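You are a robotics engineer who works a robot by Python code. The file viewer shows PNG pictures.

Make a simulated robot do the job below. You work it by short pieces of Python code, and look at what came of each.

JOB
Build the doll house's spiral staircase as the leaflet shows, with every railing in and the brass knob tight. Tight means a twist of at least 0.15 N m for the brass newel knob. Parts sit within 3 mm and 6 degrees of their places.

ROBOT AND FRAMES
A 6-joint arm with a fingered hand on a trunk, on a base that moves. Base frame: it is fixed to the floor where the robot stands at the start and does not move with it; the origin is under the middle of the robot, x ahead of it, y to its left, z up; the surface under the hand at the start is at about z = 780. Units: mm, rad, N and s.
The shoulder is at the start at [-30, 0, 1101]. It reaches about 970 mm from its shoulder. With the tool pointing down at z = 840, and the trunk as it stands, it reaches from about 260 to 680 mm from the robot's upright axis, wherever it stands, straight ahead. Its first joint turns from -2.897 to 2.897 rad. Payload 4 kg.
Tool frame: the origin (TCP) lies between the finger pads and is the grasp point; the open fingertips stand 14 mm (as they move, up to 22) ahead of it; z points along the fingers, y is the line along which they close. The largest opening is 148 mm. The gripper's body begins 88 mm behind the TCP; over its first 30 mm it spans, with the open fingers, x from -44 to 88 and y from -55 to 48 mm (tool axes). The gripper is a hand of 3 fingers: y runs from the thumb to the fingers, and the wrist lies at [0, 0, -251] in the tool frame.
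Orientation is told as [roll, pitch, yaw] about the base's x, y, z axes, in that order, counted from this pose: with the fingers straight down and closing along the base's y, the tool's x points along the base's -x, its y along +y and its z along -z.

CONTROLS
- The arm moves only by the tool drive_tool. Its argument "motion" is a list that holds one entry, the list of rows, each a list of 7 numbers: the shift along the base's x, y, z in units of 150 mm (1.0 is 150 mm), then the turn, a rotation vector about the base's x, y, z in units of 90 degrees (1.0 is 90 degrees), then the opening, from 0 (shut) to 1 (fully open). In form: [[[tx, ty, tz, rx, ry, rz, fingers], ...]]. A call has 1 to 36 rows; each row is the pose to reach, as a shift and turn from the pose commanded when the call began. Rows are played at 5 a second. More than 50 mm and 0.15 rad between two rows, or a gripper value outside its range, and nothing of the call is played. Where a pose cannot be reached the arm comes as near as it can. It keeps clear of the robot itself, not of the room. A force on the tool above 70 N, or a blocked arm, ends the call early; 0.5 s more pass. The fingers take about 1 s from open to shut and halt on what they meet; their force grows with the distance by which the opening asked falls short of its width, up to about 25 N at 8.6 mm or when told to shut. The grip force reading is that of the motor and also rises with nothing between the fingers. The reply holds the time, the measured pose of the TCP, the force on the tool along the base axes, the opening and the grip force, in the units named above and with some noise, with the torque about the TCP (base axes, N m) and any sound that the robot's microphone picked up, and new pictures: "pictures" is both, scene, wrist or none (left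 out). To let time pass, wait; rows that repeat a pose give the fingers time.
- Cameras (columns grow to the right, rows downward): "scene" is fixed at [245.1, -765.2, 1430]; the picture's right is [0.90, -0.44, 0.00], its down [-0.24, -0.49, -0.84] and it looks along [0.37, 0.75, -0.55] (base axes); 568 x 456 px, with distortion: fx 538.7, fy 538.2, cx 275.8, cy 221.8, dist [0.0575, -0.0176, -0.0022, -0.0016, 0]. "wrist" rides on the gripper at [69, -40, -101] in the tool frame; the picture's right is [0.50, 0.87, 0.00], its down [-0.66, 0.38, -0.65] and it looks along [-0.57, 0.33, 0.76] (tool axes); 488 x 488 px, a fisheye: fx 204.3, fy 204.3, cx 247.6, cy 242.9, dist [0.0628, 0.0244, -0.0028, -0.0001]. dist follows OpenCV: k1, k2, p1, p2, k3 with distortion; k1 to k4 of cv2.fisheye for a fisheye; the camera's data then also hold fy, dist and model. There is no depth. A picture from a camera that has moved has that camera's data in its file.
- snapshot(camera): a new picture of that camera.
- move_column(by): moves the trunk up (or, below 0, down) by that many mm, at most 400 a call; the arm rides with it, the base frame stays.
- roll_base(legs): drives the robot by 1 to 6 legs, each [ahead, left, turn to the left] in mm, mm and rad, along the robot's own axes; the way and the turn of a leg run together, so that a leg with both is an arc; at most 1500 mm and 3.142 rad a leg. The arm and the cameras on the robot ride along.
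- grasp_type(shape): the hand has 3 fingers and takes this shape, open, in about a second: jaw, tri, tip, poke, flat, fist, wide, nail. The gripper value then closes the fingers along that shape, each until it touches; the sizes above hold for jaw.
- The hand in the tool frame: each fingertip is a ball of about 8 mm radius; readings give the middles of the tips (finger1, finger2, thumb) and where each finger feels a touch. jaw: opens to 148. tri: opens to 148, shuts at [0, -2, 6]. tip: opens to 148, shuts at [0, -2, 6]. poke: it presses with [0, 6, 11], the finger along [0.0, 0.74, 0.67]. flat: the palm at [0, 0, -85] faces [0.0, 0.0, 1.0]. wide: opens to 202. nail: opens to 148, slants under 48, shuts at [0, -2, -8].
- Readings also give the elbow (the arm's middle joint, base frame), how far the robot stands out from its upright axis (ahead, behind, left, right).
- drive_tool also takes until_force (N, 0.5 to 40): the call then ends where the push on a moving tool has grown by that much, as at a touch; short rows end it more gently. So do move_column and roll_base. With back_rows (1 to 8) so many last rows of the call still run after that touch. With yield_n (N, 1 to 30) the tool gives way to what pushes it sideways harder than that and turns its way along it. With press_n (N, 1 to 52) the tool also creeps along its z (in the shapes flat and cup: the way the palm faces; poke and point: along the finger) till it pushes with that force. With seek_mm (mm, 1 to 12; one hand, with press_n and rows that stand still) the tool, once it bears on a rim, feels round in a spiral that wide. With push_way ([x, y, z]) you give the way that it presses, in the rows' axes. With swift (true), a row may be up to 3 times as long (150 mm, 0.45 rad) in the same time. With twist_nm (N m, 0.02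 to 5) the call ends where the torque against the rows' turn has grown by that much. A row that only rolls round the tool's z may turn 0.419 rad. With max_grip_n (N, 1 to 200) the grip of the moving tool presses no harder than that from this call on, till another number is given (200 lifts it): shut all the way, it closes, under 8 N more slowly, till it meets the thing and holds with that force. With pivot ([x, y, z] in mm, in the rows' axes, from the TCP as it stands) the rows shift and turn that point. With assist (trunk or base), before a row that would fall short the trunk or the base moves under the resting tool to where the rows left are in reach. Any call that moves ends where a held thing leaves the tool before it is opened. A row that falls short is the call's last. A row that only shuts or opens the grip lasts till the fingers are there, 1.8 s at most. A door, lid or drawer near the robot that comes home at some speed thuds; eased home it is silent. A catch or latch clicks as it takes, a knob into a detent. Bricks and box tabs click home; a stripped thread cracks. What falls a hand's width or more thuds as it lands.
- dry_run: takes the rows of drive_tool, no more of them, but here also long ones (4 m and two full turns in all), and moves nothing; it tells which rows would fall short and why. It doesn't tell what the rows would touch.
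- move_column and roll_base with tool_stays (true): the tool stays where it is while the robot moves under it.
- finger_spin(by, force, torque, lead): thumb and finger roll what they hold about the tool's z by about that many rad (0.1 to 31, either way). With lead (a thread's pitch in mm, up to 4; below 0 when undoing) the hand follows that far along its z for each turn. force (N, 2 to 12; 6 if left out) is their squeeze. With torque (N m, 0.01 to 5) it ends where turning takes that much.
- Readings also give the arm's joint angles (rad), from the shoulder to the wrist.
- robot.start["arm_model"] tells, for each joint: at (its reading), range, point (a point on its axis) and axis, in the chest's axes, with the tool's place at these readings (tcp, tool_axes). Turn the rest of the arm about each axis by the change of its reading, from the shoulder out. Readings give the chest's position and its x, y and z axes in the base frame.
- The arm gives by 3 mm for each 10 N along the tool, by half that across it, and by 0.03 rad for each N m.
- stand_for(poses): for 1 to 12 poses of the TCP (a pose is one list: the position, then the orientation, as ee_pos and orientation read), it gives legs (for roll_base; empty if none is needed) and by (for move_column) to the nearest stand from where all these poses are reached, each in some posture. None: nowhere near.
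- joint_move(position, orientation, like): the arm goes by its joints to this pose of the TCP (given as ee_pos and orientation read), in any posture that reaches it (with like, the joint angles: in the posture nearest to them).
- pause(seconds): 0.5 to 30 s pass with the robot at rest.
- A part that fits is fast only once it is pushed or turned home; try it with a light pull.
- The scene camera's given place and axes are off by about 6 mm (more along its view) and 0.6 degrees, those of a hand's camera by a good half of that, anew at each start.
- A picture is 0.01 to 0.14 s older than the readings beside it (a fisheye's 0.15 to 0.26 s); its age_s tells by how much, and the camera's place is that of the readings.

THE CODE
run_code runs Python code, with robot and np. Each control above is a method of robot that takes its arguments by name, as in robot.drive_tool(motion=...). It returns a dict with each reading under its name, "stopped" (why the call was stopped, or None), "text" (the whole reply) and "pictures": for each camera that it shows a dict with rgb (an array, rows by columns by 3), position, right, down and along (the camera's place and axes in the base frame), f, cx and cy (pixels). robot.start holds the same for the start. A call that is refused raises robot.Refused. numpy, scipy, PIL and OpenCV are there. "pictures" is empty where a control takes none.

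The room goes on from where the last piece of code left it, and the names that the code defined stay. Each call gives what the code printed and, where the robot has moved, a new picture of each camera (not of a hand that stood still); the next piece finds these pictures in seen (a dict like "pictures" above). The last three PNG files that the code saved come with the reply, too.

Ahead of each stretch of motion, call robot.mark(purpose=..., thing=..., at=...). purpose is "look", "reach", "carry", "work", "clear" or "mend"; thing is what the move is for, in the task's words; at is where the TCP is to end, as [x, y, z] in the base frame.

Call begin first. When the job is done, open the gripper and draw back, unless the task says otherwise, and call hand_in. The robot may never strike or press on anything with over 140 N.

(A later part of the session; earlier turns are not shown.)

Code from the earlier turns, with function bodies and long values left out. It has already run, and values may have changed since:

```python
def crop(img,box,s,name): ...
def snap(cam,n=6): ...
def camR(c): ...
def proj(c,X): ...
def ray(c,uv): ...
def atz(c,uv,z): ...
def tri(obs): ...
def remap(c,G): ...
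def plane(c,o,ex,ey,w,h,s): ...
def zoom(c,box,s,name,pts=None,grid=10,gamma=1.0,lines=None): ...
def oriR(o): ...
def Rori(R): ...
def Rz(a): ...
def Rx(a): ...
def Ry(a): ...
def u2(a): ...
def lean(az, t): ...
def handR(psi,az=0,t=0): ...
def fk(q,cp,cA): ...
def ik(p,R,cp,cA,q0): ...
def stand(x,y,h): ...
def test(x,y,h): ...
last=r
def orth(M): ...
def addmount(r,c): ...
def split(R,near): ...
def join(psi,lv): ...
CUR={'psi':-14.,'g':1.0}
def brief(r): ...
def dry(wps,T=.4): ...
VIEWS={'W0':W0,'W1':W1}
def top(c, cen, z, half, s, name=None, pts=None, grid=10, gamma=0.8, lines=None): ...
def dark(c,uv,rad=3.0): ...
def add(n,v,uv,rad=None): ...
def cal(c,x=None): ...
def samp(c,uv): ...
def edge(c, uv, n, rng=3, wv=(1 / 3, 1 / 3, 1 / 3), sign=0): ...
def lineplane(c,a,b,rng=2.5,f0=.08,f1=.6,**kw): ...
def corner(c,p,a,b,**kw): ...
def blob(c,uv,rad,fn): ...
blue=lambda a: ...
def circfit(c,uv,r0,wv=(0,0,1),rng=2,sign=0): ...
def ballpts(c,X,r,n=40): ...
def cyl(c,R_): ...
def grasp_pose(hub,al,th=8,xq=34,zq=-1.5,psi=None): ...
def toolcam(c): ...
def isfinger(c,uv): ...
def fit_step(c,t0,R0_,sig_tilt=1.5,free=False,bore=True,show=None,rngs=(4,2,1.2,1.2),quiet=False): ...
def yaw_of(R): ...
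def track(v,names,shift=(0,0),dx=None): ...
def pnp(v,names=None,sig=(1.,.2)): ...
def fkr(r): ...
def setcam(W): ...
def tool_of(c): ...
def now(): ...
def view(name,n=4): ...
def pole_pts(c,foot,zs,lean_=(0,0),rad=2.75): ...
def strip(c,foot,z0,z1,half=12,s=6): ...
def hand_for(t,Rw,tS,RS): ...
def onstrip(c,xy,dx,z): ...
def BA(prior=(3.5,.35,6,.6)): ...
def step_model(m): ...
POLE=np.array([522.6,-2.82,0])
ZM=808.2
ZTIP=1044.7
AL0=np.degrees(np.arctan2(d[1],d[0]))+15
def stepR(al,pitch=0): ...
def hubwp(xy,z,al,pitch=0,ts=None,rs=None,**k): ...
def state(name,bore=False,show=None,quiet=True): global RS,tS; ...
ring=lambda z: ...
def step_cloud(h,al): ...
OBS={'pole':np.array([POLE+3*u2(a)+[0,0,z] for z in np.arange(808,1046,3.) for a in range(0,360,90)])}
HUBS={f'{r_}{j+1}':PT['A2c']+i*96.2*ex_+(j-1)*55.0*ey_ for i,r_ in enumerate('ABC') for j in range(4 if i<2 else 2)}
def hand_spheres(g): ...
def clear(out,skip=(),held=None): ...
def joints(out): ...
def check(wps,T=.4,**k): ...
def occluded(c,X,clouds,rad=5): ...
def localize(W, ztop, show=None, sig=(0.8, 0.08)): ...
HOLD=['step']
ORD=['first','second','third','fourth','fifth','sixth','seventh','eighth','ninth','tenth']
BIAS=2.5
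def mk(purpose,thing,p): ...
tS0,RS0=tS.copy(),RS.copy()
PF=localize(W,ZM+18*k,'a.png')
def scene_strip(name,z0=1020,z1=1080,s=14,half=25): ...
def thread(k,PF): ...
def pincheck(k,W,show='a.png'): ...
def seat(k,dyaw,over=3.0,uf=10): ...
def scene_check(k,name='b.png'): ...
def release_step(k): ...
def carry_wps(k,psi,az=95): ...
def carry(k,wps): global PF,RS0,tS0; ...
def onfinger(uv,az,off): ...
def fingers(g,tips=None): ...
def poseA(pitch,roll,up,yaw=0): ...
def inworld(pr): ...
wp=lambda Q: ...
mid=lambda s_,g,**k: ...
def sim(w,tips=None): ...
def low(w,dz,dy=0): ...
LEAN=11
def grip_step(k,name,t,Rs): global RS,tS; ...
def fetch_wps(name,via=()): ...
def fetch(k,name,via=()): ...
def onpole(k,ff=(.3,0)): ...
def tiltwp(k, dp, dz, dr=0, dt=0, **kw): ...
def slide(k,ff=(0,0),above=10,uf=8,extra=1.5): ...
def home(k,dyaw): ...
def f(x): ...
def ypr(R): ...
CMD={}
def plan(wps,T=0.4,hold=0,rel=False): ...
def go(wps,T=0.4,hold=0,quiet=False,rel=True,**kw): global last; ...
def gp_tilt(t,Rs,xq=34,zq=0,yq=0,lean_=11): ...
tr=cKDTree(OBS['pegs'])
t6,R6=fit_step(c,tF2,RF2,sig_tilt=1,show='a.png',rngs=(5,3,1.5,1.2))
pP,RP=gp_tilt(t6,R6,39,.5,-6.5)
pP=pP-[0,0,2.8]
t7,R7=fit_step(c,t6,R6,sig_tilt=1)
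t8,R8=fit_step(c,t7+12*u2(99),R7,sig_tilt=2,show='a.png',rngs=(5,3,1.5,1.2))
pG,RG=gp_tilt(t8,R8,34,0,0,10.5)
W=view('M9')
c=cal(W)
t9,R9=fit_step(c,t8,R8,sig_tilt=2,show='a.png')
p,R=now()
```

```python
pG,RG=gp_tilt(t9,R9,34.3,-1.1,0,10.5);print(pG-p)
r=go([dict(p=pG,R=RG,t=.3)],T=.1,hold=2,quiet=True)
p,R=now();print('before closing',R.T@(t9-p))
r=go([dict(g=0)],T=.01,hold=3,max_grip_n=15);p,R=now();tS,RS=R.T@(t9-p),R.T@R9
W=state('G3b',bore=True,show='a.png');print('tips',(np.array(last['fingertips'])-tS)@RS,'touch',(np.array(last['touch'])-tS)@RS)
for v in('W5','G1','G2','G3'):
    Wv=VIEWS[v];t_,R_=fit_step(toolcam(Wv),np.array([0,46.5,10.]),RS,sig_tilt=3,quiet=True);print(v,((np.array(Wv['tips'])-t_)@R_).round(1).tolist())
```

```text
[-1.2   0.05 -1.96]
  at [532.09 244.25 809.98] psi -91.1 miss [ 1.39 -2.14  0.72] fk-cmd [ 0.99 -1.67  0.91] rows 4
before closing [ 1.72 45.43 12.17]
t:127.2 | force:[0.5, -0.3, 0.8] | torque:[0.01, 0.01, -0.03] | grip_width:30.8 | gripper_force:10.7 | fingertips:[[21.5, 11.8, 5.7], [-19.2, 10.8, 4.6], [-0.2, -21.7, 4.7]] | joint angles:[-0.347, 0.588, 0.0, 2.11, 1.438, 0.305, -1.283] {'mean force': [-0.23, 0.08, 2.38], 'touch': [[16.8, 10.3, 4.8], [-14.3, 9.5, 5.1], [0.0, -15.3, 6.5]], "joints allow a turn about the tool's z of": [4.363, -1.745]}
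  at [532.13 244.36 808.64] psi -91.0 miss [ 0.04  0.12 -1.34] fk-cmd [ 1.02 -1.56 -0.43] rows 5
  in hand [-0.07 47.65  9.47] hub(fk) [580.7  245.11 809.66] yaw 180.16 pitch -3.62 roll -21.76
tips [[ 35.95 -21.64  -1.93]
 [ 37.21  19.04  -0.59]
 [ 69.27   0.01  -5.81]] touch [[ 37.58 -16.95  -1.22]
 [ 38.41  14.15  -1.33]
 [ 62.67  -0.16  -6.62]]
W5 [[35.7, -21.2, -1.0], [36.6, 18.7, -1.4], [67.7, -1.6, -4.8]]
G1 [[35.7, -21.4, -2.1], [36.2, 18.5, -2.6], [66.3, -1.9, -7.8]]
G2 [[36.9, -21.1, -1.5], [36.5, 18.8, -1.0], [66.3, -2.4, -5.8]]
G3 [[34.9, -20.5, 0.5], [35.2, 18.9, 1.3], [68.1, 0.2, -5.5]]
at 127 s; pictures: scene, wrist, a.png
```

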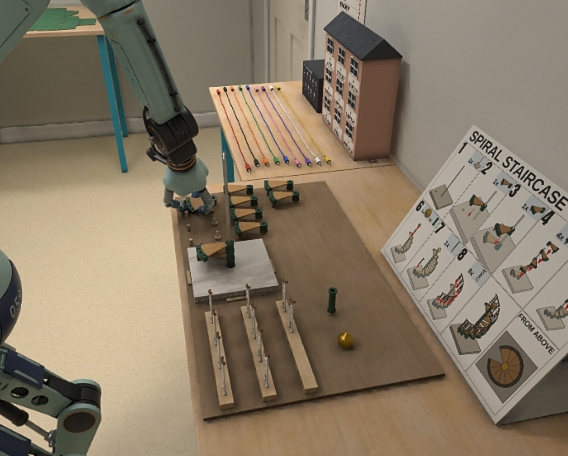

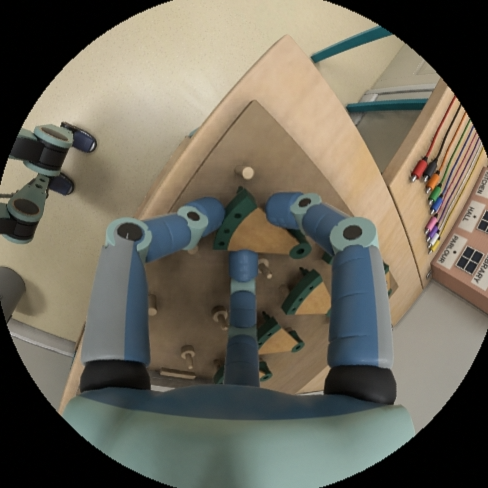

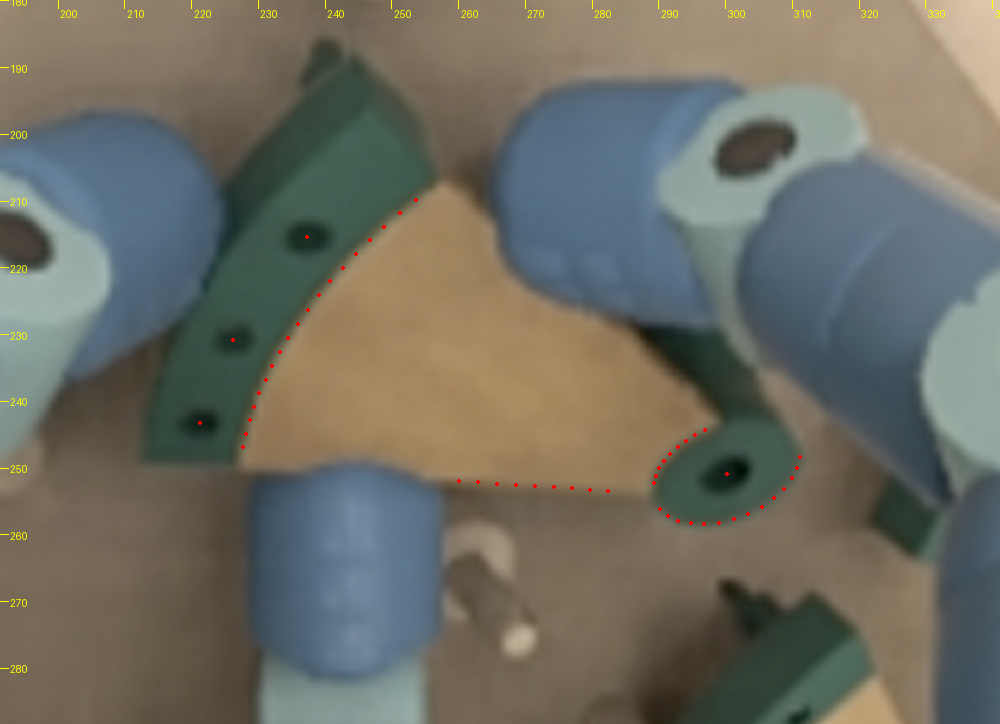

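```python
HOLD[0]='step';OBS.pop('pegs')
def carry_wps(k,psi,az=95,lift=28):
    al=AL0+30*k;p,R=now()
    return [dict(p=p+[0,0,16],v=40),dict(p=p+[0,0,lift+8],v=90),hubwp(POLE+45*u2(az),ZTIP+26,al,BIAS,psi=psi),hubwp(POLE+[.3,-.2,0],ZTIP+24.5,al,BIAS,v=110)]
def carry(k,wps):
    global tS0,RS0,PF
    rows,out=plan(wps);cl=clear(out,held=step_cloud(np.zeros(3),0)@RS.T+tS);print(len(rows),cl,joints(out))
    if min([v[0] for v in cl.values()]+[99])<4: raise RuntimeError('close')
    mk('carry',f'{ORD[k]} step of the staircase',wps[-1]['p']);go(wps,hold=2,rel=False)
    if last['stopped']: raise RuntimeError('carry stopped')
    W=state(f'T{k}',bore=True);tS0,RS0=tS.copy(),RS.copy();print('  tips',((np.array(last['fingertips'])-tS)@RS).round(1).tolist())
    PF=localize(W,ZM+18*k,'a.png');p,R=now();print('  hub bottom',p+R@(tS+RS@[0,0,-18]));scene_strip('b.png')
k=3;carry(k,carry_wps(k,-59))
```

```text
16 {'pole': (6.5, 13.8), 'B4': (23.2, 2.1)} J5 0.10..1.46 J6min 0.31 J7 -1.30..-0.64 J4min 1.93 err 0.0 maxdq 0.24
t:130.9 | force:[-0.4, -0.6, -0.3] | torque:[0.01, -0.02, -0.02] | grip_width:30.0 | gripper_force:10.4 | fingertips:[[21.1, 12.3, 5.0], [-18.6, 12.4, 5.2], [-0.4, -20.0, 4.3]] | joint angles:[0.133, 0.024, 0.0, 1.925, 0.122, 0.974, -0.99] {'mean force': [-0.47, -0.39, -0.33], 'touch': [[17.7, 11.2, 4.7], [-13.6, 11.0, 4.8], [0.0, -14.7, 5.8]], "joints allow a turn about the tool's z of": [4.014, -1.92]}
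  at [ 481.61  -29.88 1072.54] psi -58.5 miss [-0.21 -2.03 -0.9 ] fk-cmd [-0.21 -2.03 -0.9 ] rows 18
  in hand [ 0.64 48.33  8.76] hub(fk) [ 523.08   -3.8  1068.98] yaw 211.64 pitch 2.58 roll -0.09
  tips [[36.1, -20.6, -1.9], [36.1, 19.1, -1.7], [68.2, 0.8, -5.9]]
  pole in fk frame [ 522.27   -4.22 1045.07] n 72 18 x [ 1.25 -0.49  0.12 -0.04 -0.03 -0.  ]
  hub bottom [ 522.37   -4.2  1050.99]
at 131 s; pictures: scene, wrist, a.png, b.png
```

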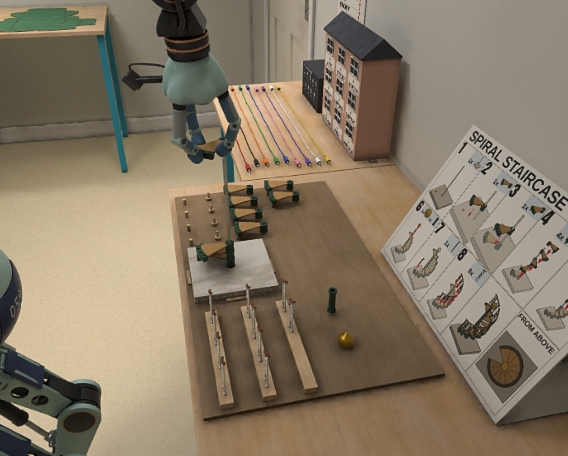

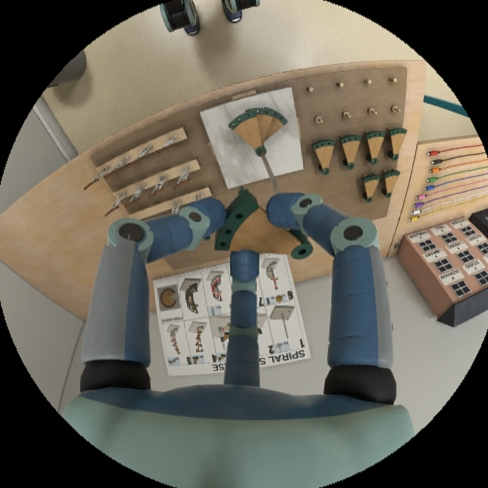

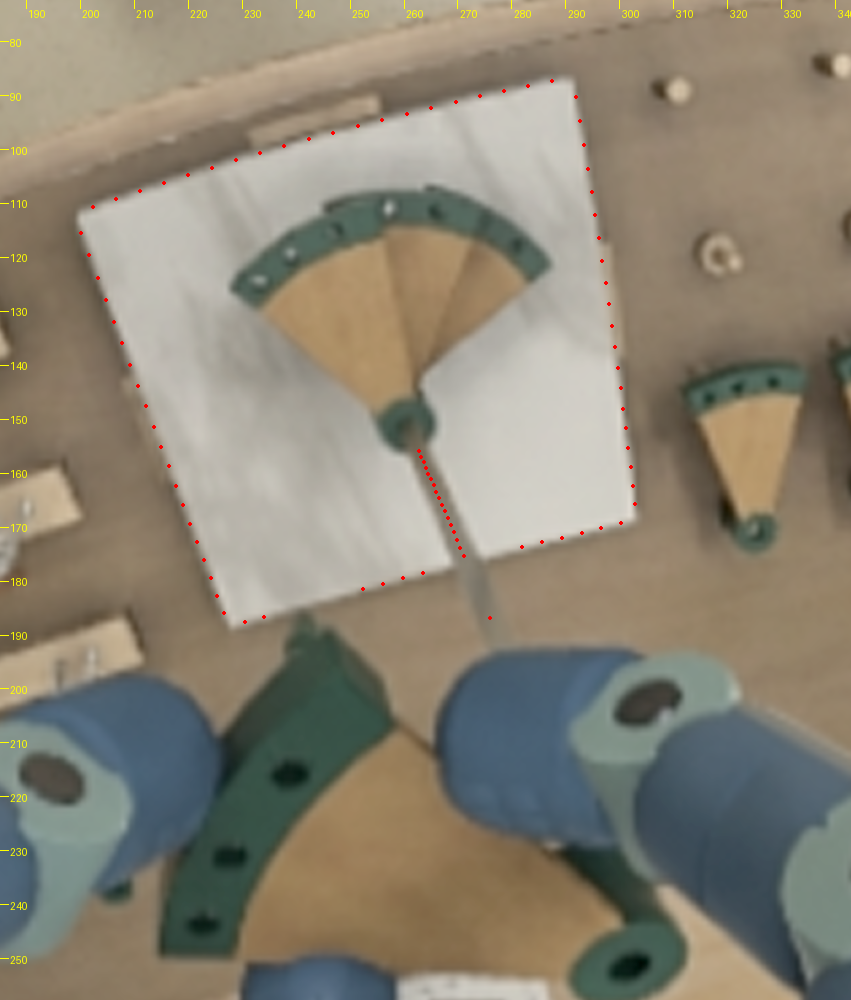

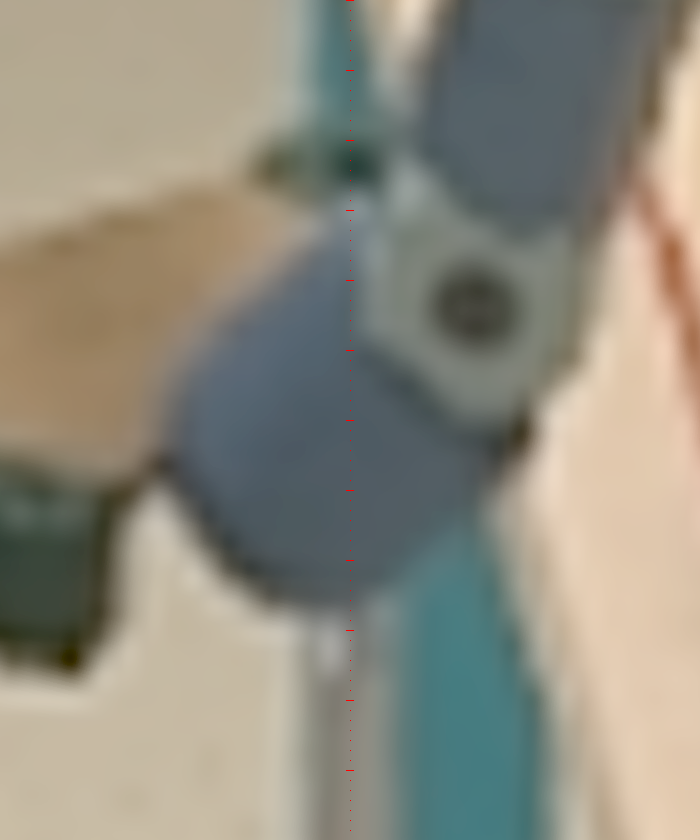

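```python
dyaw=onpole(k,(0,0))
```

```text
t:133.9 | force:[-0.3, -0.8, 0.2] | torque:[0.02, 0.01, 0.04] | grip_width:29.5 | gripper_force:10.0 | fingertips:[[20.7, 12.5, 6.1], [-18.6, 12.4, 5.2], [-0.4, -20.0, 4.3]] | joint angles:[0.129, 0.056, 0.0, 1.977, 0.129, 0.883, -0.993] {'mean force': [-0.31, -0.07, 0.0], 'touch': [[16.7, 11.2, 4.9], [-13.7, 10.7, 4.9], [-0.3, -13.8, 6.0]], "joints allow a turn about the tool's z of": [4.014, -1.92]}
  at [ 482.31  -29.3  1043.01] psi -58.9 miss [1.29 0.62 0.82] fk-cmd [ 1.14 -0.81  0.19] rows 14
  in hand [ 0.28 48.37  8.42] hub(fk) [ 524.15   -3.78 1039.99] yaw 211.44 pitch 0.99 roll 0.11
  side correction 0.08 0.11
t:140.5 | force:[0.0, 0.1, -0.5] | torque:[0.01, -0.04, -0.01] | grip_width:29.5 | gripper_force:10.8 | fingertips:[[20.7, 12.5, 6.1], [-18.6, 12.4, 5.2], [-0.4, -20.0, 4.3]] | joint angles:[0.11, 0.326, 0.0, 2.107, 0.164, 0.497, -1.035] {'mean force': [0.16, -0.25, 0.21], 'touch': [[16.1, 11.7, 4.9], [-14.1, 11.9, 4.6], [-0.2, -14.4, 5.7]], "joints allow a turn about the tool's z of": [4.014, -1.92]}
  at [481.11 -28.33 893.55] psi -59.0 miss [-1.47  0.93 -0.94] fk-cmd [-0.67  0.36 -0.8 ] rows 12
  in hand [-0.04 48.11  7.03] hub(fk) [522.79  -3.44 890.81] yaw 210.61 pitch 1.18 roll -0.02
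   lower hole [ 0.17 -0.48] r 56.88   lower hole [-0.04 -0.5 ] r 56.91
   lower step yaw err [-0.21 -0.17] pin yaw err -0.71 pin above 5.7
at 141 s; pictures: scene, wrist, a.png
```

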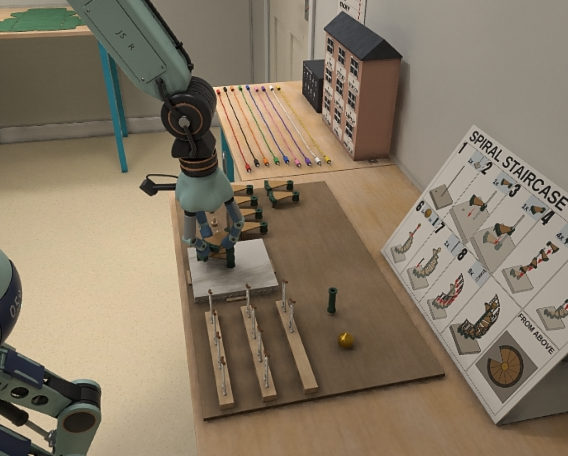

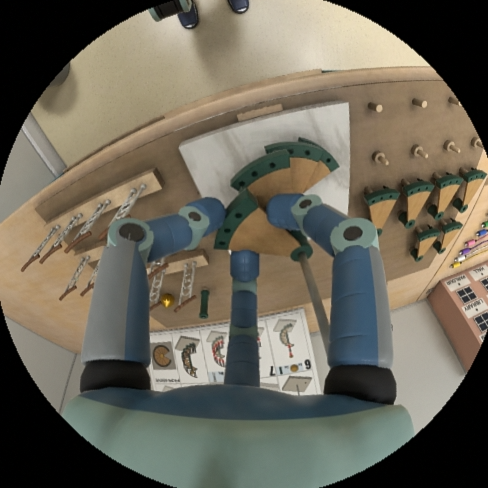

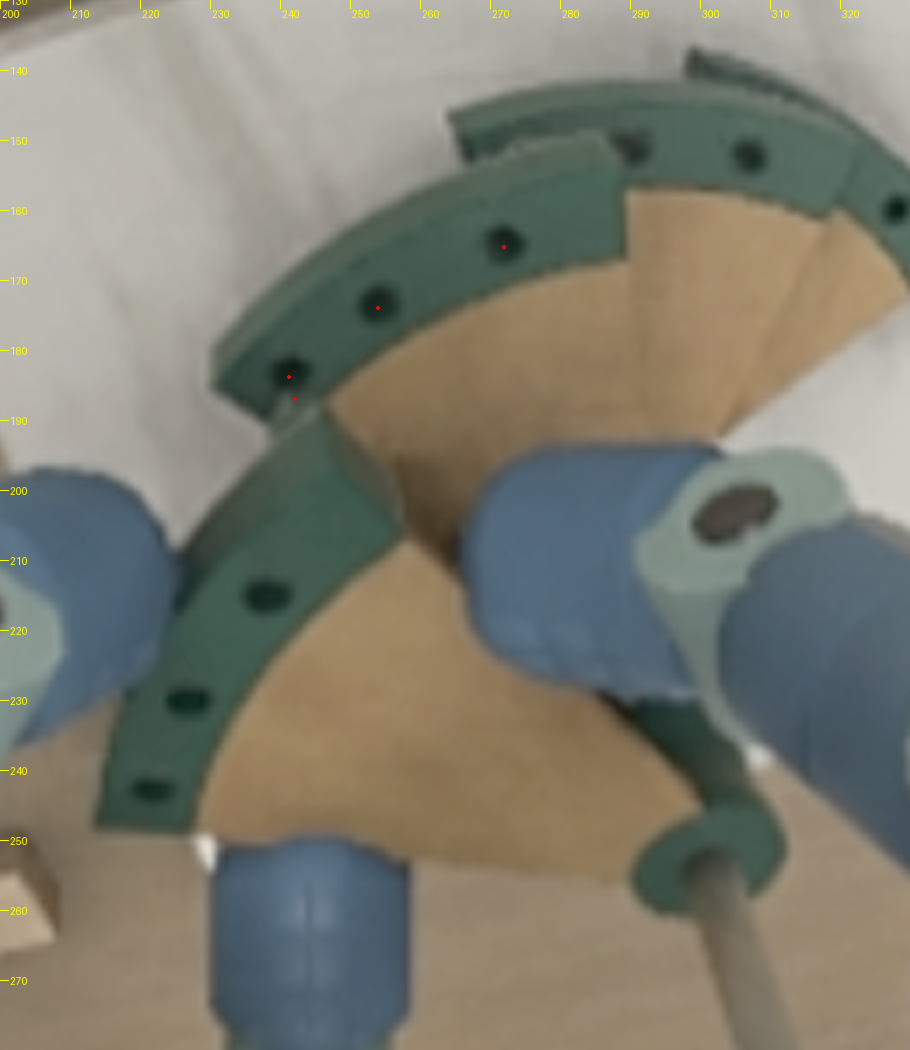

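```python
ZQ=0.
def grip_step(k,name,t,Rs):
    global tS,RS
    pg,Rg=grasp_pose(t,yaw_of(Rs),LEAN,34.2,ZQ)
    go([dict(p=.5*(pg+pg+CUR['p']-CMD['p']),R=Rg,v=50)],until_force=8,quiet=True,hold=2)
    for it in range(3):
        if last['stopped']: raise RuntimeError('stopped')
        W=view(f'Q{k}');t,Rs=fit_step(cal(W),t,Rs,sig_tilt=.3,quiet=True);p,R=now();h=R.T@(t-p)
        pre=((p+R@[0,11,6]-t)@Rs)[2];print('  before closing: hub',h,'tips over tread %.2f'%pre)
        if -1.4<pre<.3 and 45.2<h[1]<48.6 and abs(h[0])<2: break
        if it==2: raise RuntimeError('pose')
        pg,Rg=grasp_pose(t,yaw_of(Rs),LEAN,34.2,ZQ);go([dict(p=p+.7*(pg-p),t=.2)],T=.01,hold=2,quiet=True)
    go([dict(g=0)],T=.01,hold=2,max_grip_n=15);p,R=now();tS,RS=R.T@(t+[0,0,1]-p),R.T@Rs;OBS.pop(name,None)
    state(f'G{k}',bore=True);tp=(np.array(last['fingertips'])-tS)@RS;print('  tips',tp.round(1).tolist())
    if not(28.5<last['grip_width']<35.5 and -3<tp[:2,2].mean()<-.4 and abs(tS[0])<2.5): raise RuntimeError('bad grip')
def fetch(k,name,via=()):
    wps,pg=fetch_wps(name,via);rows,out=plan(wps);cl=clear(out);print(len(rows),cl,joints(out))
    if min([v[0] for v in cl.values()]+[99])<4: raise RuntimeError('close')
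    mk('reach',f'{ORD[k]} step of the staircase',pg);go(wps,hold=2,quiet=True,rel=False)
    W=view(f'P{k}');t,Rs=fit_step(cal(W),HUBS[name],Rz(166.5),sig_tilt=.3)
    if np.linalg.norm(t-HUBS[name])>4 or abs(yaw_of(Rs)-166.5)>2: raise RuntimeError('fit')
    grip_step(k,name,t,Rs);HOLD[0]='step'
def home(k,dyaw):
    if abs(dyaw)>2: raise RuntimeError('yaw')
    W=seat(k,dyaw*.9,over=3.5);zoom(W,(200,140,330,280),7,'a.png',gamma=.7);scene_check(k);p,R=now();a=(p+R@tS)[2]-ZM-18*(k+1);print('  above seat %.2f'%a)
    if a>1.5 or last['force'][2]<1.5 and not last['stopped']: raise RuntimeError('not seated')
def around(az,z,psi,rad=95,lean_=8): return dict(p=POLE+rad*u2(az)+[0,0,z],R=handR(psi,az,lean_),psi=psi)
home(3,dyaw);release_step(3)
wps,pg=fetch_wps('B1',[around(175,915,-80),around(125,900,-100,100)]);check(wps)
```

```text
t:143.5 | force:[-0.3, -0.5, 2.6] | torque:[0.02, -0.06, -0.02] | grip_width:29.3 | gripper_force:15.6 | fingertips:[[21.6, 12.7, 4.8], [-17.9, 13.5, 4.8], [0.4, -18.8, 4.6]] | joint angles:[0.112, 0.358, 0.0, 2.108, 0.18, 0.466, -1.063] {'mean force': [0.48, -0.19, 2.4], 'touch': [[15.9, 12.0, 5.4], [-14.4, 11.6, 5.2], [0.6, -14.4, 5.9]], "joints allow a turn about the tool's z of": [4.014, -1.92]}
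  at [481.41 -29.04 879.97] psi -58.5 miss [ 0.09 -0.37  0.52] fk-cmd [-0.38 -0.11 -0.04] rows 13
  in hand [ 0.24 48.43  5.04] hub(fk) [522.82  -3.43 879.27] yaw 211.70 pitch -1.17 roll 0.11
  above seat -0.93
  at [477.65 -31.94 905.85] psi -58.5 miss [ 0.51 -0.29 -0.12] fk-cmd [ 0.13 -0.41 -0.16] rows 5
rows 13 {'pole': (14.0, 0.0), 'B1': (9.5, 12.0), 'B2': (12.8, 12.0), 's3': (15.0, 0.2)} J5 -0.33..0.15 J6min 0.34 J7 -1.01..0.48 J4min 1.91 err 0.0 maxdq 0.37
at 146 s; pictures: scene, wrist, a.png, b.png
```

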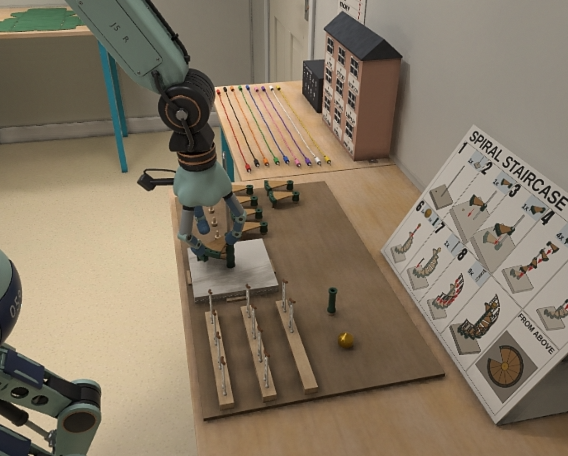

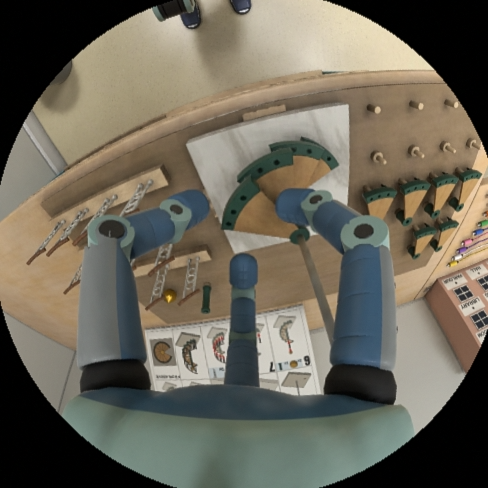

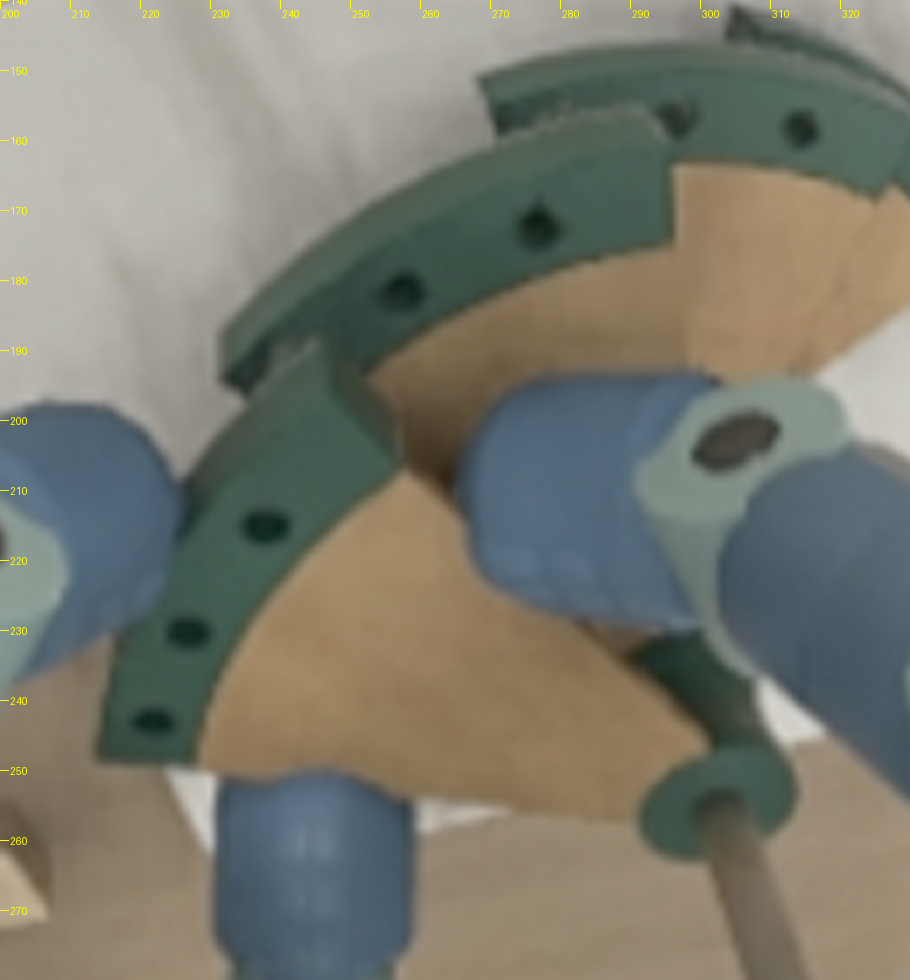

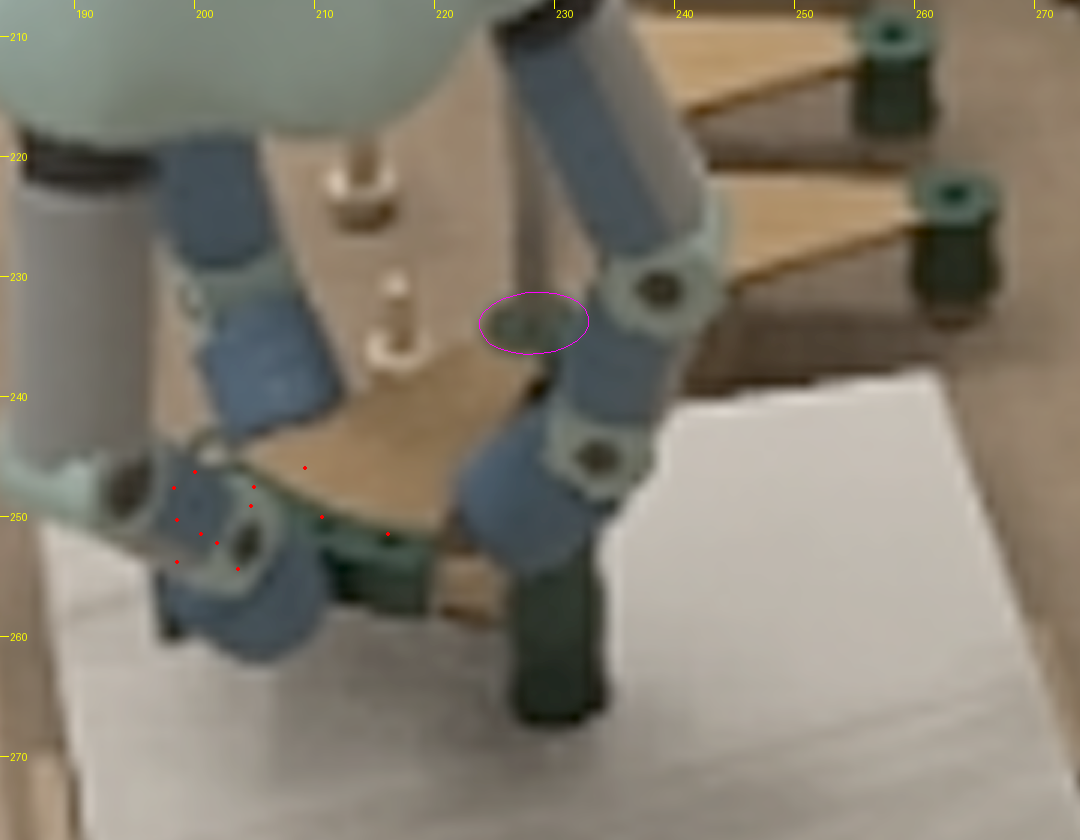

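```python
_sc=step_cloud
def step_cloud(h,al): return np.r_[_sc(h,al),np.array([56.6*u2(al-15)+[0,0,z] for z in(-14,-19,-24)])+h]
def carry_wps(k,psi,az=75,d1=95):
    al=AL0+30*k;p,R=now();ps0=CUR['psi'];al1=al+.25*(ps0-psi)
    return [dict(p=p+[0,0,16],v=40),dict(p=p+[0,0,36],v=90),hubwp(POLE+d1*u2(az),ZTIP+32,al1,BIAS,psi=psi+.25*(ps0-psi)),hubwp(POLE+20*u2(az),ZTIP+36,al,BIAS,psi=psi,v=160),hubwp(POLE+[.3,-.2,0],ZTIP+24.5,al,BIAS,v=80)]
k=4;fetch(k,'B1',[around(175,915,-80),around(125,900,-100,100)]);carry(k,carry_wps(k,-29,60))
```

```text
13 {'pole': (14.0, 0.0), 'B1': (9.5, 12.0), 'B2': (12.8, 12.0), 's3': (15.0, 0.2)} J5 -0.33..0.15 J6min 0.34 J7 -1.01..0.48 J4min 1.91 err 0.0 maxdq 0.37
  at [588.02 103.12 831.6 ] psi -103.5 miss [-0.72 -0.63 -1.79] fk-cmd [-0.72 -0.63 -1.79] rows 15
step fit d [-0.31 -1.23 -0.32 -0.19 -0.09  0.18] sd [0.12 0.18 0.18 0.22 0.18 0.13] n 52 rms 0.11 holes [-0.02 -0.06  0.04  0.04  0.1   0.03 -0.07 -0.12] {}
  at [587.82 102.88 817.72] psi -103.5 miss [-0.12  0.69  0.28] fk-cmd [-0.63  0.25 -0.98] rows 6
  before closing: hub [ 0.58 47.62 12.22] tips over tread -0.81
t:151.4 | force:[1.9, 0.0, 0.3] | torque:[-0.02, 0.03, 0.02] | grip_width:33.9 | gripper_force:14.7 | fingertips:[[21.0, 11.1, 4.7], [-19.5, 10.9, 5.2], [0.3, -20.9, 4.5]] | joint angles:[-0.258, 0.595, 0.0, 1.913, -0.283, 0.314, 0.504] {'mean force': [0.81, -0.17, 0.13], 'touch': [[15.3, 8.6, 5.3], [-14.6, 9.5, 4.5], [0.3, -14.9, 5.0]], "joints allow a turn about the tool's z of": [2.443, -3.491]}
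  at [587.38 102.8  817.55] psi -103.5 miss [-0.44 -0.08 -0.17] fk-cmd [-0.88  0.09 -0.86] rows 4
  in hand [ 0.33 46.97 10.48] hub(fk) [634.23  91.89 816.07] yaw 168.85 pitch -0.52 roll -0.34
  tips [[35.4, -22.1, -0.9], [37.2, 18.3, -1.1], [67.8, -2.7, -6.3]]
16 {'pole': (7.7, 15.0), 'B2': (16.5, 1.0)} J5 -0.27..0.19 J6min 0.31 J7 -1.55..0.49 J4min 1.81 err 0.0 maxdq 0.22
t:155.1 | force:[0.5, -0.4, -0.5] | torque:[-0.01, -0.02, 0.02] | grip_width:34.0 | gripper_force:14.9 | fingertips:[[21.0, 11.1, 4.7], [-19.5, 10.9, 5.2], [0.3, -20.9, 4.5]] | joint angles:[0.18, 0.101, 0.0, 1.819, 0.183, 1.054, -1.541] {'mean force': [0.39, -0.17, -0.42], 'touch': [[15.3, 9.9, 4.1], [-14.6, 10.3, 5.1], [-0.2, -14.4, 4.6]], "joints allow a turn about the tool's z of": [4.538, -1.396]}
  at [ 498.7   -44.26 1074.03] psi -31.0 miss [ 0.01 -0.3   0.84] fk-cmd [ 0.01 -0.3   0.84] rows 18
  in hand [ 0.13 47.37 10.14] hub(fk) [ 523.53   -2.83 1070.29] yaw 241.28 pitch 2.06 roll 0.04
  tips [[35.8, -22.3, -0.9], [37.6, 18.1, -1.2], [68.2, -2.9, -6.0]]
  pole in fk frame [ 523.67   -3.26 1044.76] n 75 21 x [ 0.4  -0.71 -0.67 -0.04 -0.01  0.03]
  hub bottom [ 523.23   -3.4  1052.3 ]
at 155 s; pictures: scene, wrist, a.png, b.png
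```

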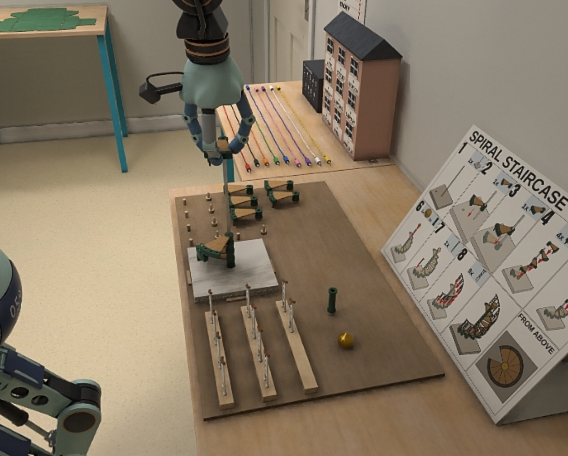

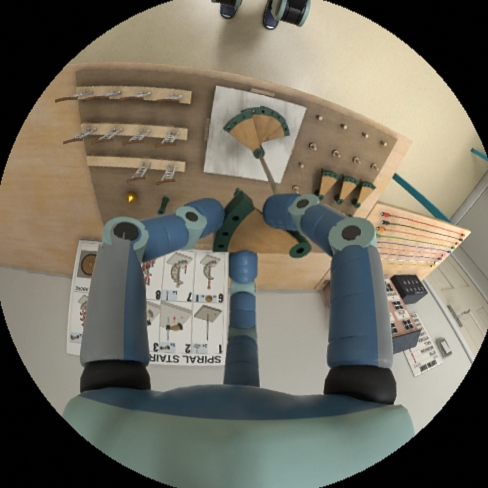

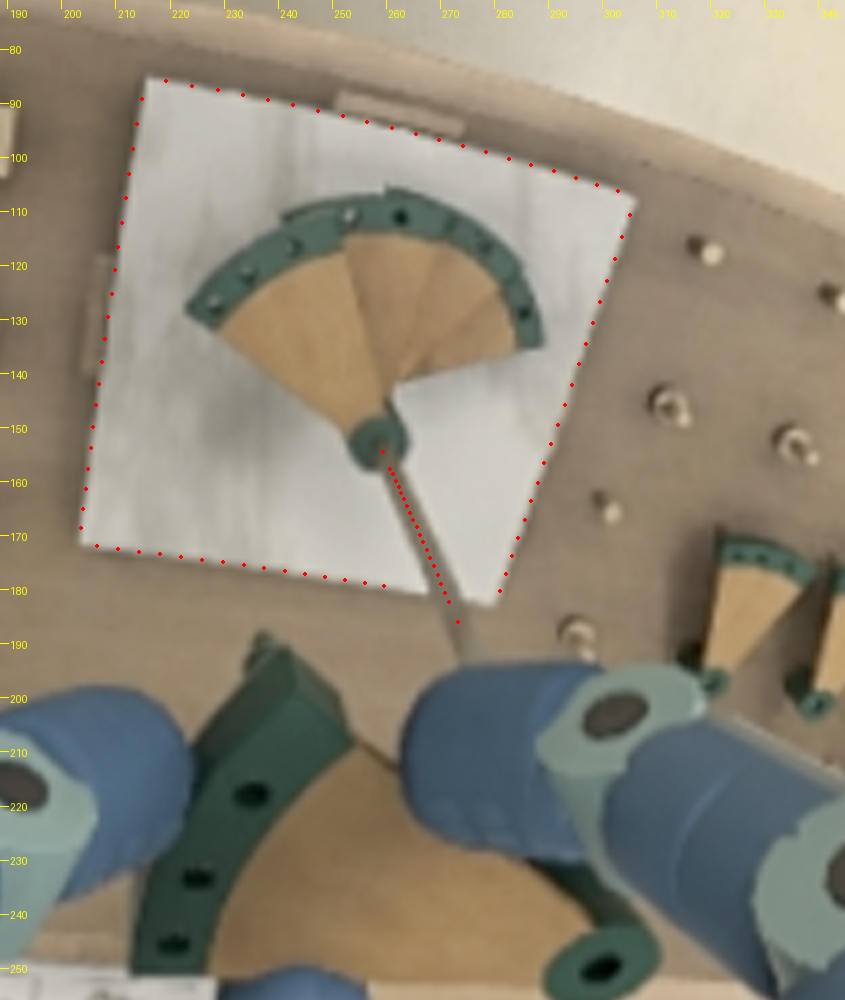

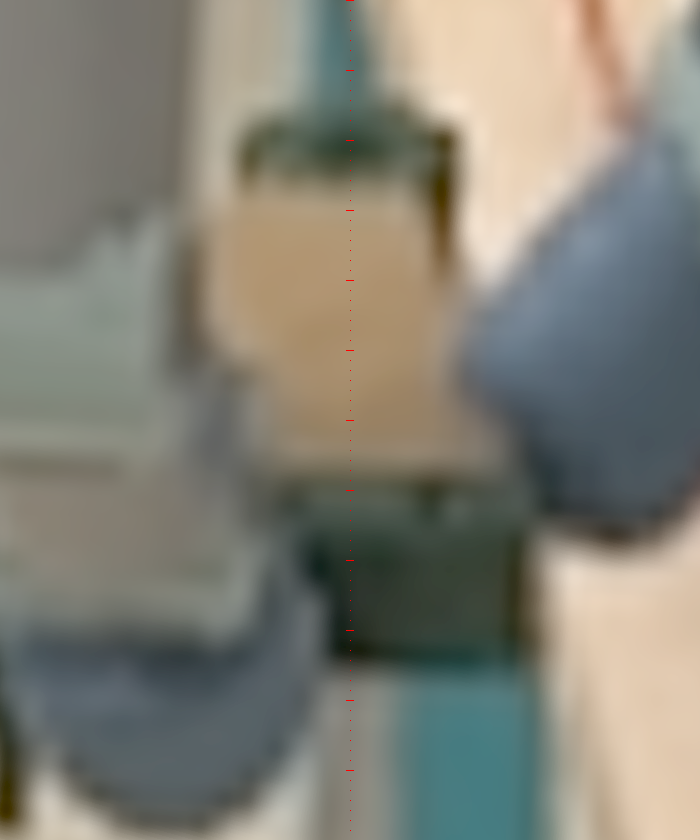

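```python
dyaw=onpole(k,(0,0));home(k,dyaw)
```

```text
t:158.1 | force:[-0.7, 0.3, -0.6] | torque:[0.0, 0.01, 0.01] | grip_width:33.2 | gripper_force:14.5 | fingertips:[[21.0, 11.1, 4.7], [-19.8, 11.5, 5.1], [-0.7, -19.5, 4.3]] | joint angles:[0.173, 0.138, 0.0, 1.864, 0.182, 0.974, -1.557] {'mean force': [0.1, -0.01, -0.54], 'touch': [[14.4, 9.7, 5.0], [-14.9, 9.3, 5.1], [0.3, -14.8, 5.4]], "joints allow a turn about the tool's z of": [4.538, -1.396]}
  at [ 499.2   -44.22 1042.78] psi -30.4 miss [ 0.06  0.15 -0.03] fk-cmd [ 0.07 -0.06  0.56] rows 14
  in hand [ 0.14 47.79  9.38] hub(fk) [ 523.71   -2.26 1039.47] yaw 241.70 pitch 0.99 roll 1.44
  side correction -0.17 -0.0
t:164.0 | force:[1.2, 0.4, -0.6] | torque:[-0.02, 0.03, -0.04] | grip_width:33.1 | gripper_force:15.1 | fingertips:[[20.5, 11.5, 5.0], [-19.8, 11.5, 5.1], [-0.7, -19.5, 4.3]] | joint angles:[0.15, 0.346, 0.0, 1.993, 0.204, 0.639, -1.588] {'mean force': [0.37, -0.39, 0.1], 'touch': [[14.6, 10.0, 5.2], [-15.4, 9.8, 4.4], [0.2, -14.9, 4.9]], "joints allow a turn about the tool's z of": [4.538, -1.396]}
  at [497.84 -43.25 911.36] psi -30.9 miss [-1.6   0.52 -1.41] fk-cmd [-1.55  0.48 -1.02] rows 11
  in hand [-0.9  47.69  8.12] hub(fk) [523.4   -2.31 908.08] yaw 240.02 pitch 1.59 roll 0.65
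   lower hole [-0.65 -0.9 ] r 57.36   lower hole [-0.21 -0.86] r 57.19
   lower step yaw err [ 0.17 -0.25] pin yaw err -1.10 pin above 5.2
t:166.7 | force:[-1.0, -1.3, 1.1] | torque:[0.0, -0.01, 0.06] | grip_width:33.1 | gripper_force:14.8 | fingertips:[[20.1, 11.6, 4.7], [-19.8, 11.5, 5.1], [-0.7, -19.5, 4.3]] | joint angles:[0.152, 0.375, 0.0, 1.986, 0.215, 0.618, -1.621] {'mean force': [-1.19, -1.83, 1.48], 'touch': [[15.0, 10.5, 4.9], [-15.1, 11.5, 5.4], [-0.4, -15.8, 5.4]], "joints allow a turn about the tool's z of": [4.538, -1.396]}
  at [500.7  -45.09 900.02] psi -29.7 miss [ 2.18 -1.41  2.04] fk-cmd [ 1.09 -1.08  1.32] rows 12
  in hand [ 0.68 47.71  6.6 ] hub(fk) [524.03  -2.97 898.35] yaw 243.19 pitch -0.65 roll 0.85
  above seat 0.15
Traceback (most recent call last):
  File "code66", line 2, in <module>
    dyaw=onpole(k,(0,0));home(k,dyaw)
                         ~~~~^^^^^^^^
  File "code64", line 27, in home
    if a>1.5 or last['force'][2]<1.5 and not last['stopped']: raise RuntimeError('not seated')
                                                              ^^^^^^^^^^^^^^^^^^^^^^^^^^^^^^^^
RuntimeError: not seated
at 167 s; pictures: scene, wrist, a.png, b.png
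```

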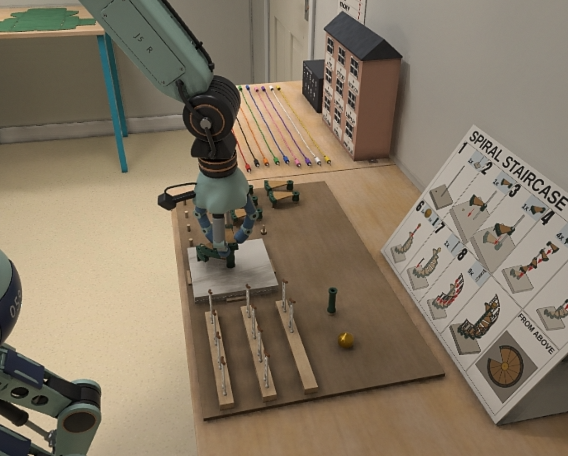

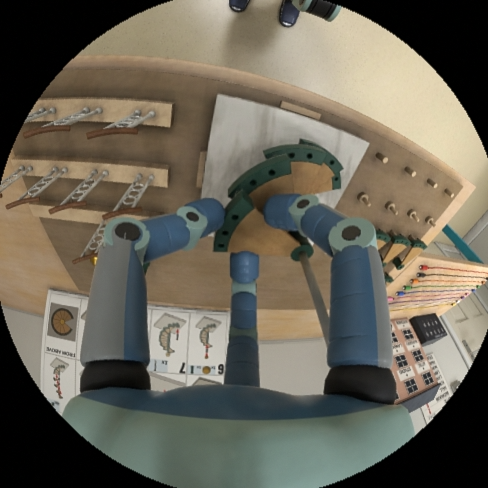

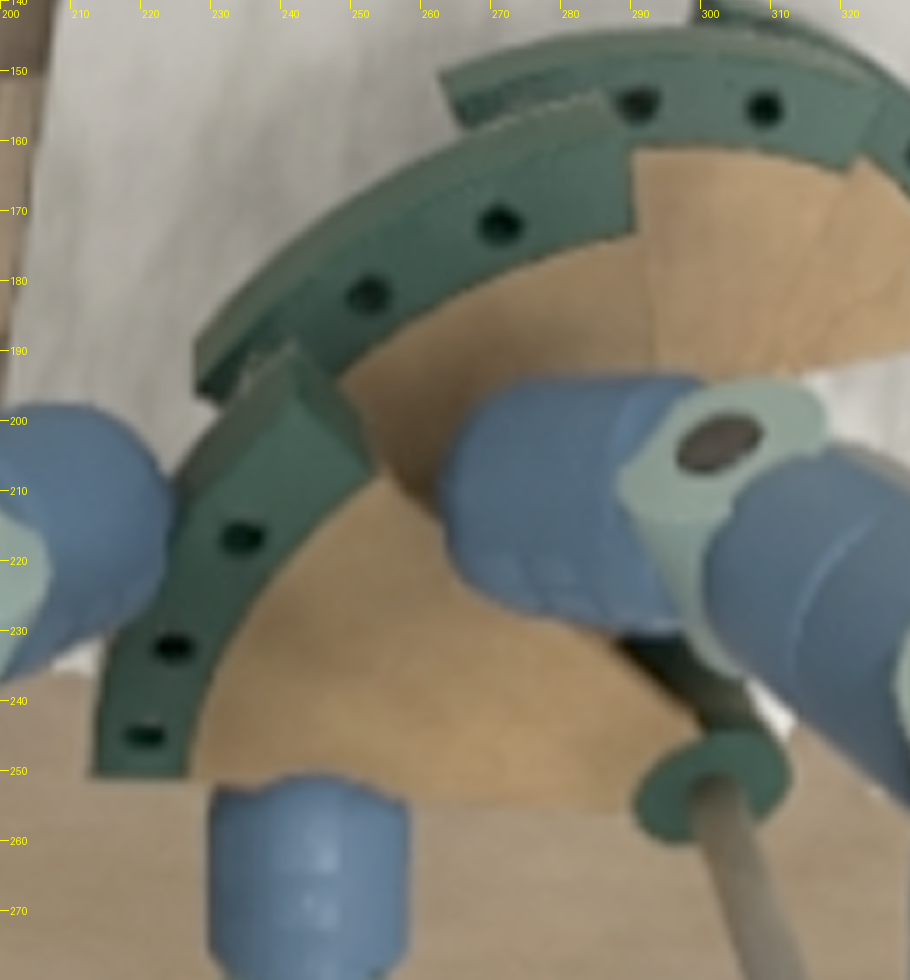

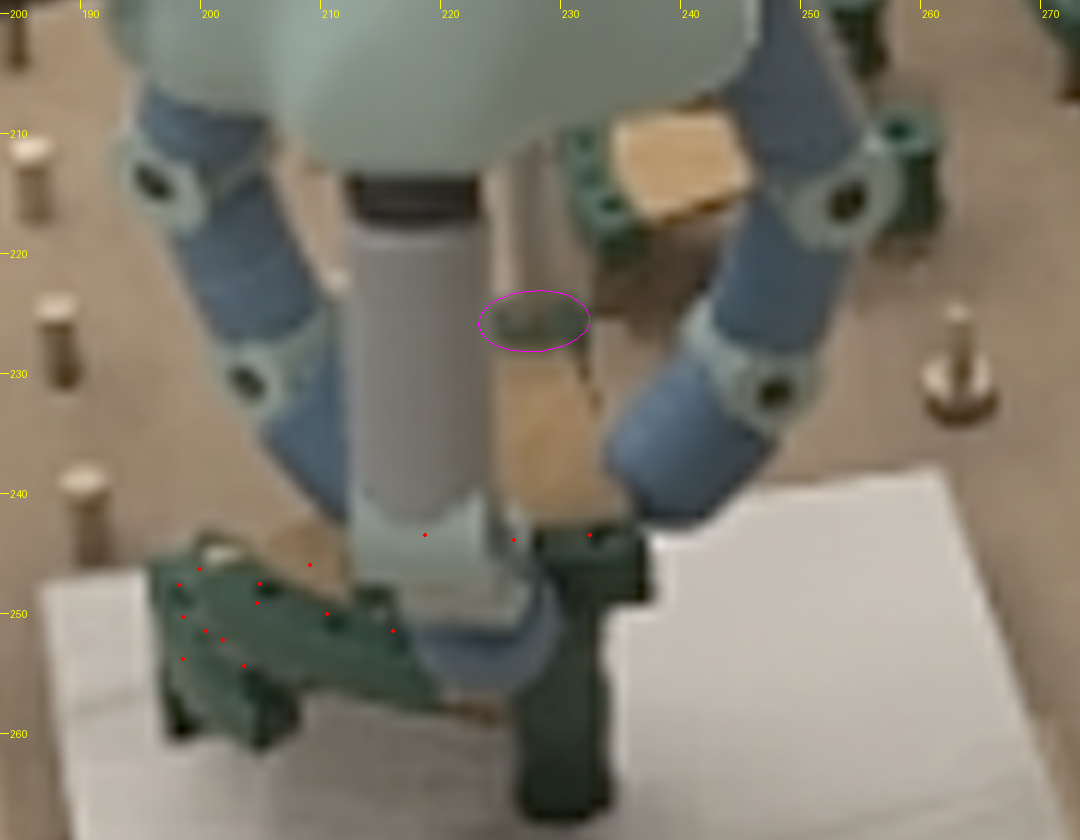

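```python
def trim(k,dy,dz=-1.5):
    p,R=now();h=p+R@tS;Q=Rz(dy);go([dict(p=h+Q@(p-h)+[0,0,dz],R=Q@R,t=.4)],T=.2,hold=2,until_force=10);return state(f'Y{k}')
W=trim(4,-1.2);scene_check(4)
```

```text
t:168.1 | force:[-0.4, -2.7, 2.1] | torque:[0.0, -0.02, 0.03] | grip_width:33.2 | gripper_force:15.1 | fingertips:[[19.6, 12.0, 4.8], [-19.8, 11.5, 5.1], [0.2, -20.5, 4.3]] | joint angles:[0.15, 0.374, 0.0, 1.997, 0.22, 0.609, -1.606] {'mean force': [-1.49, -2.97, 3.12], 'touch': [[15.0, 9.8, 4.4], [-15.0, 10.3, 5.6], [0.2, -15.1, 4.3]], "joints allow a turn about the tool's z of": [4.538, -1.396]}
  at [498.13 -42.86 897.95] psi -30.8 miss [-1.69  1.73 -0.56] fk-cmd [-0.92  0.97  0.36] rows 5
  in hand [-0.34 47.43  5.67] hub(fk) [522.9   -2.01 897.28] yaw 240.89 pitch -1.02 roll 0.31
at 168 s; pictures: scene, wrist, b.png
```

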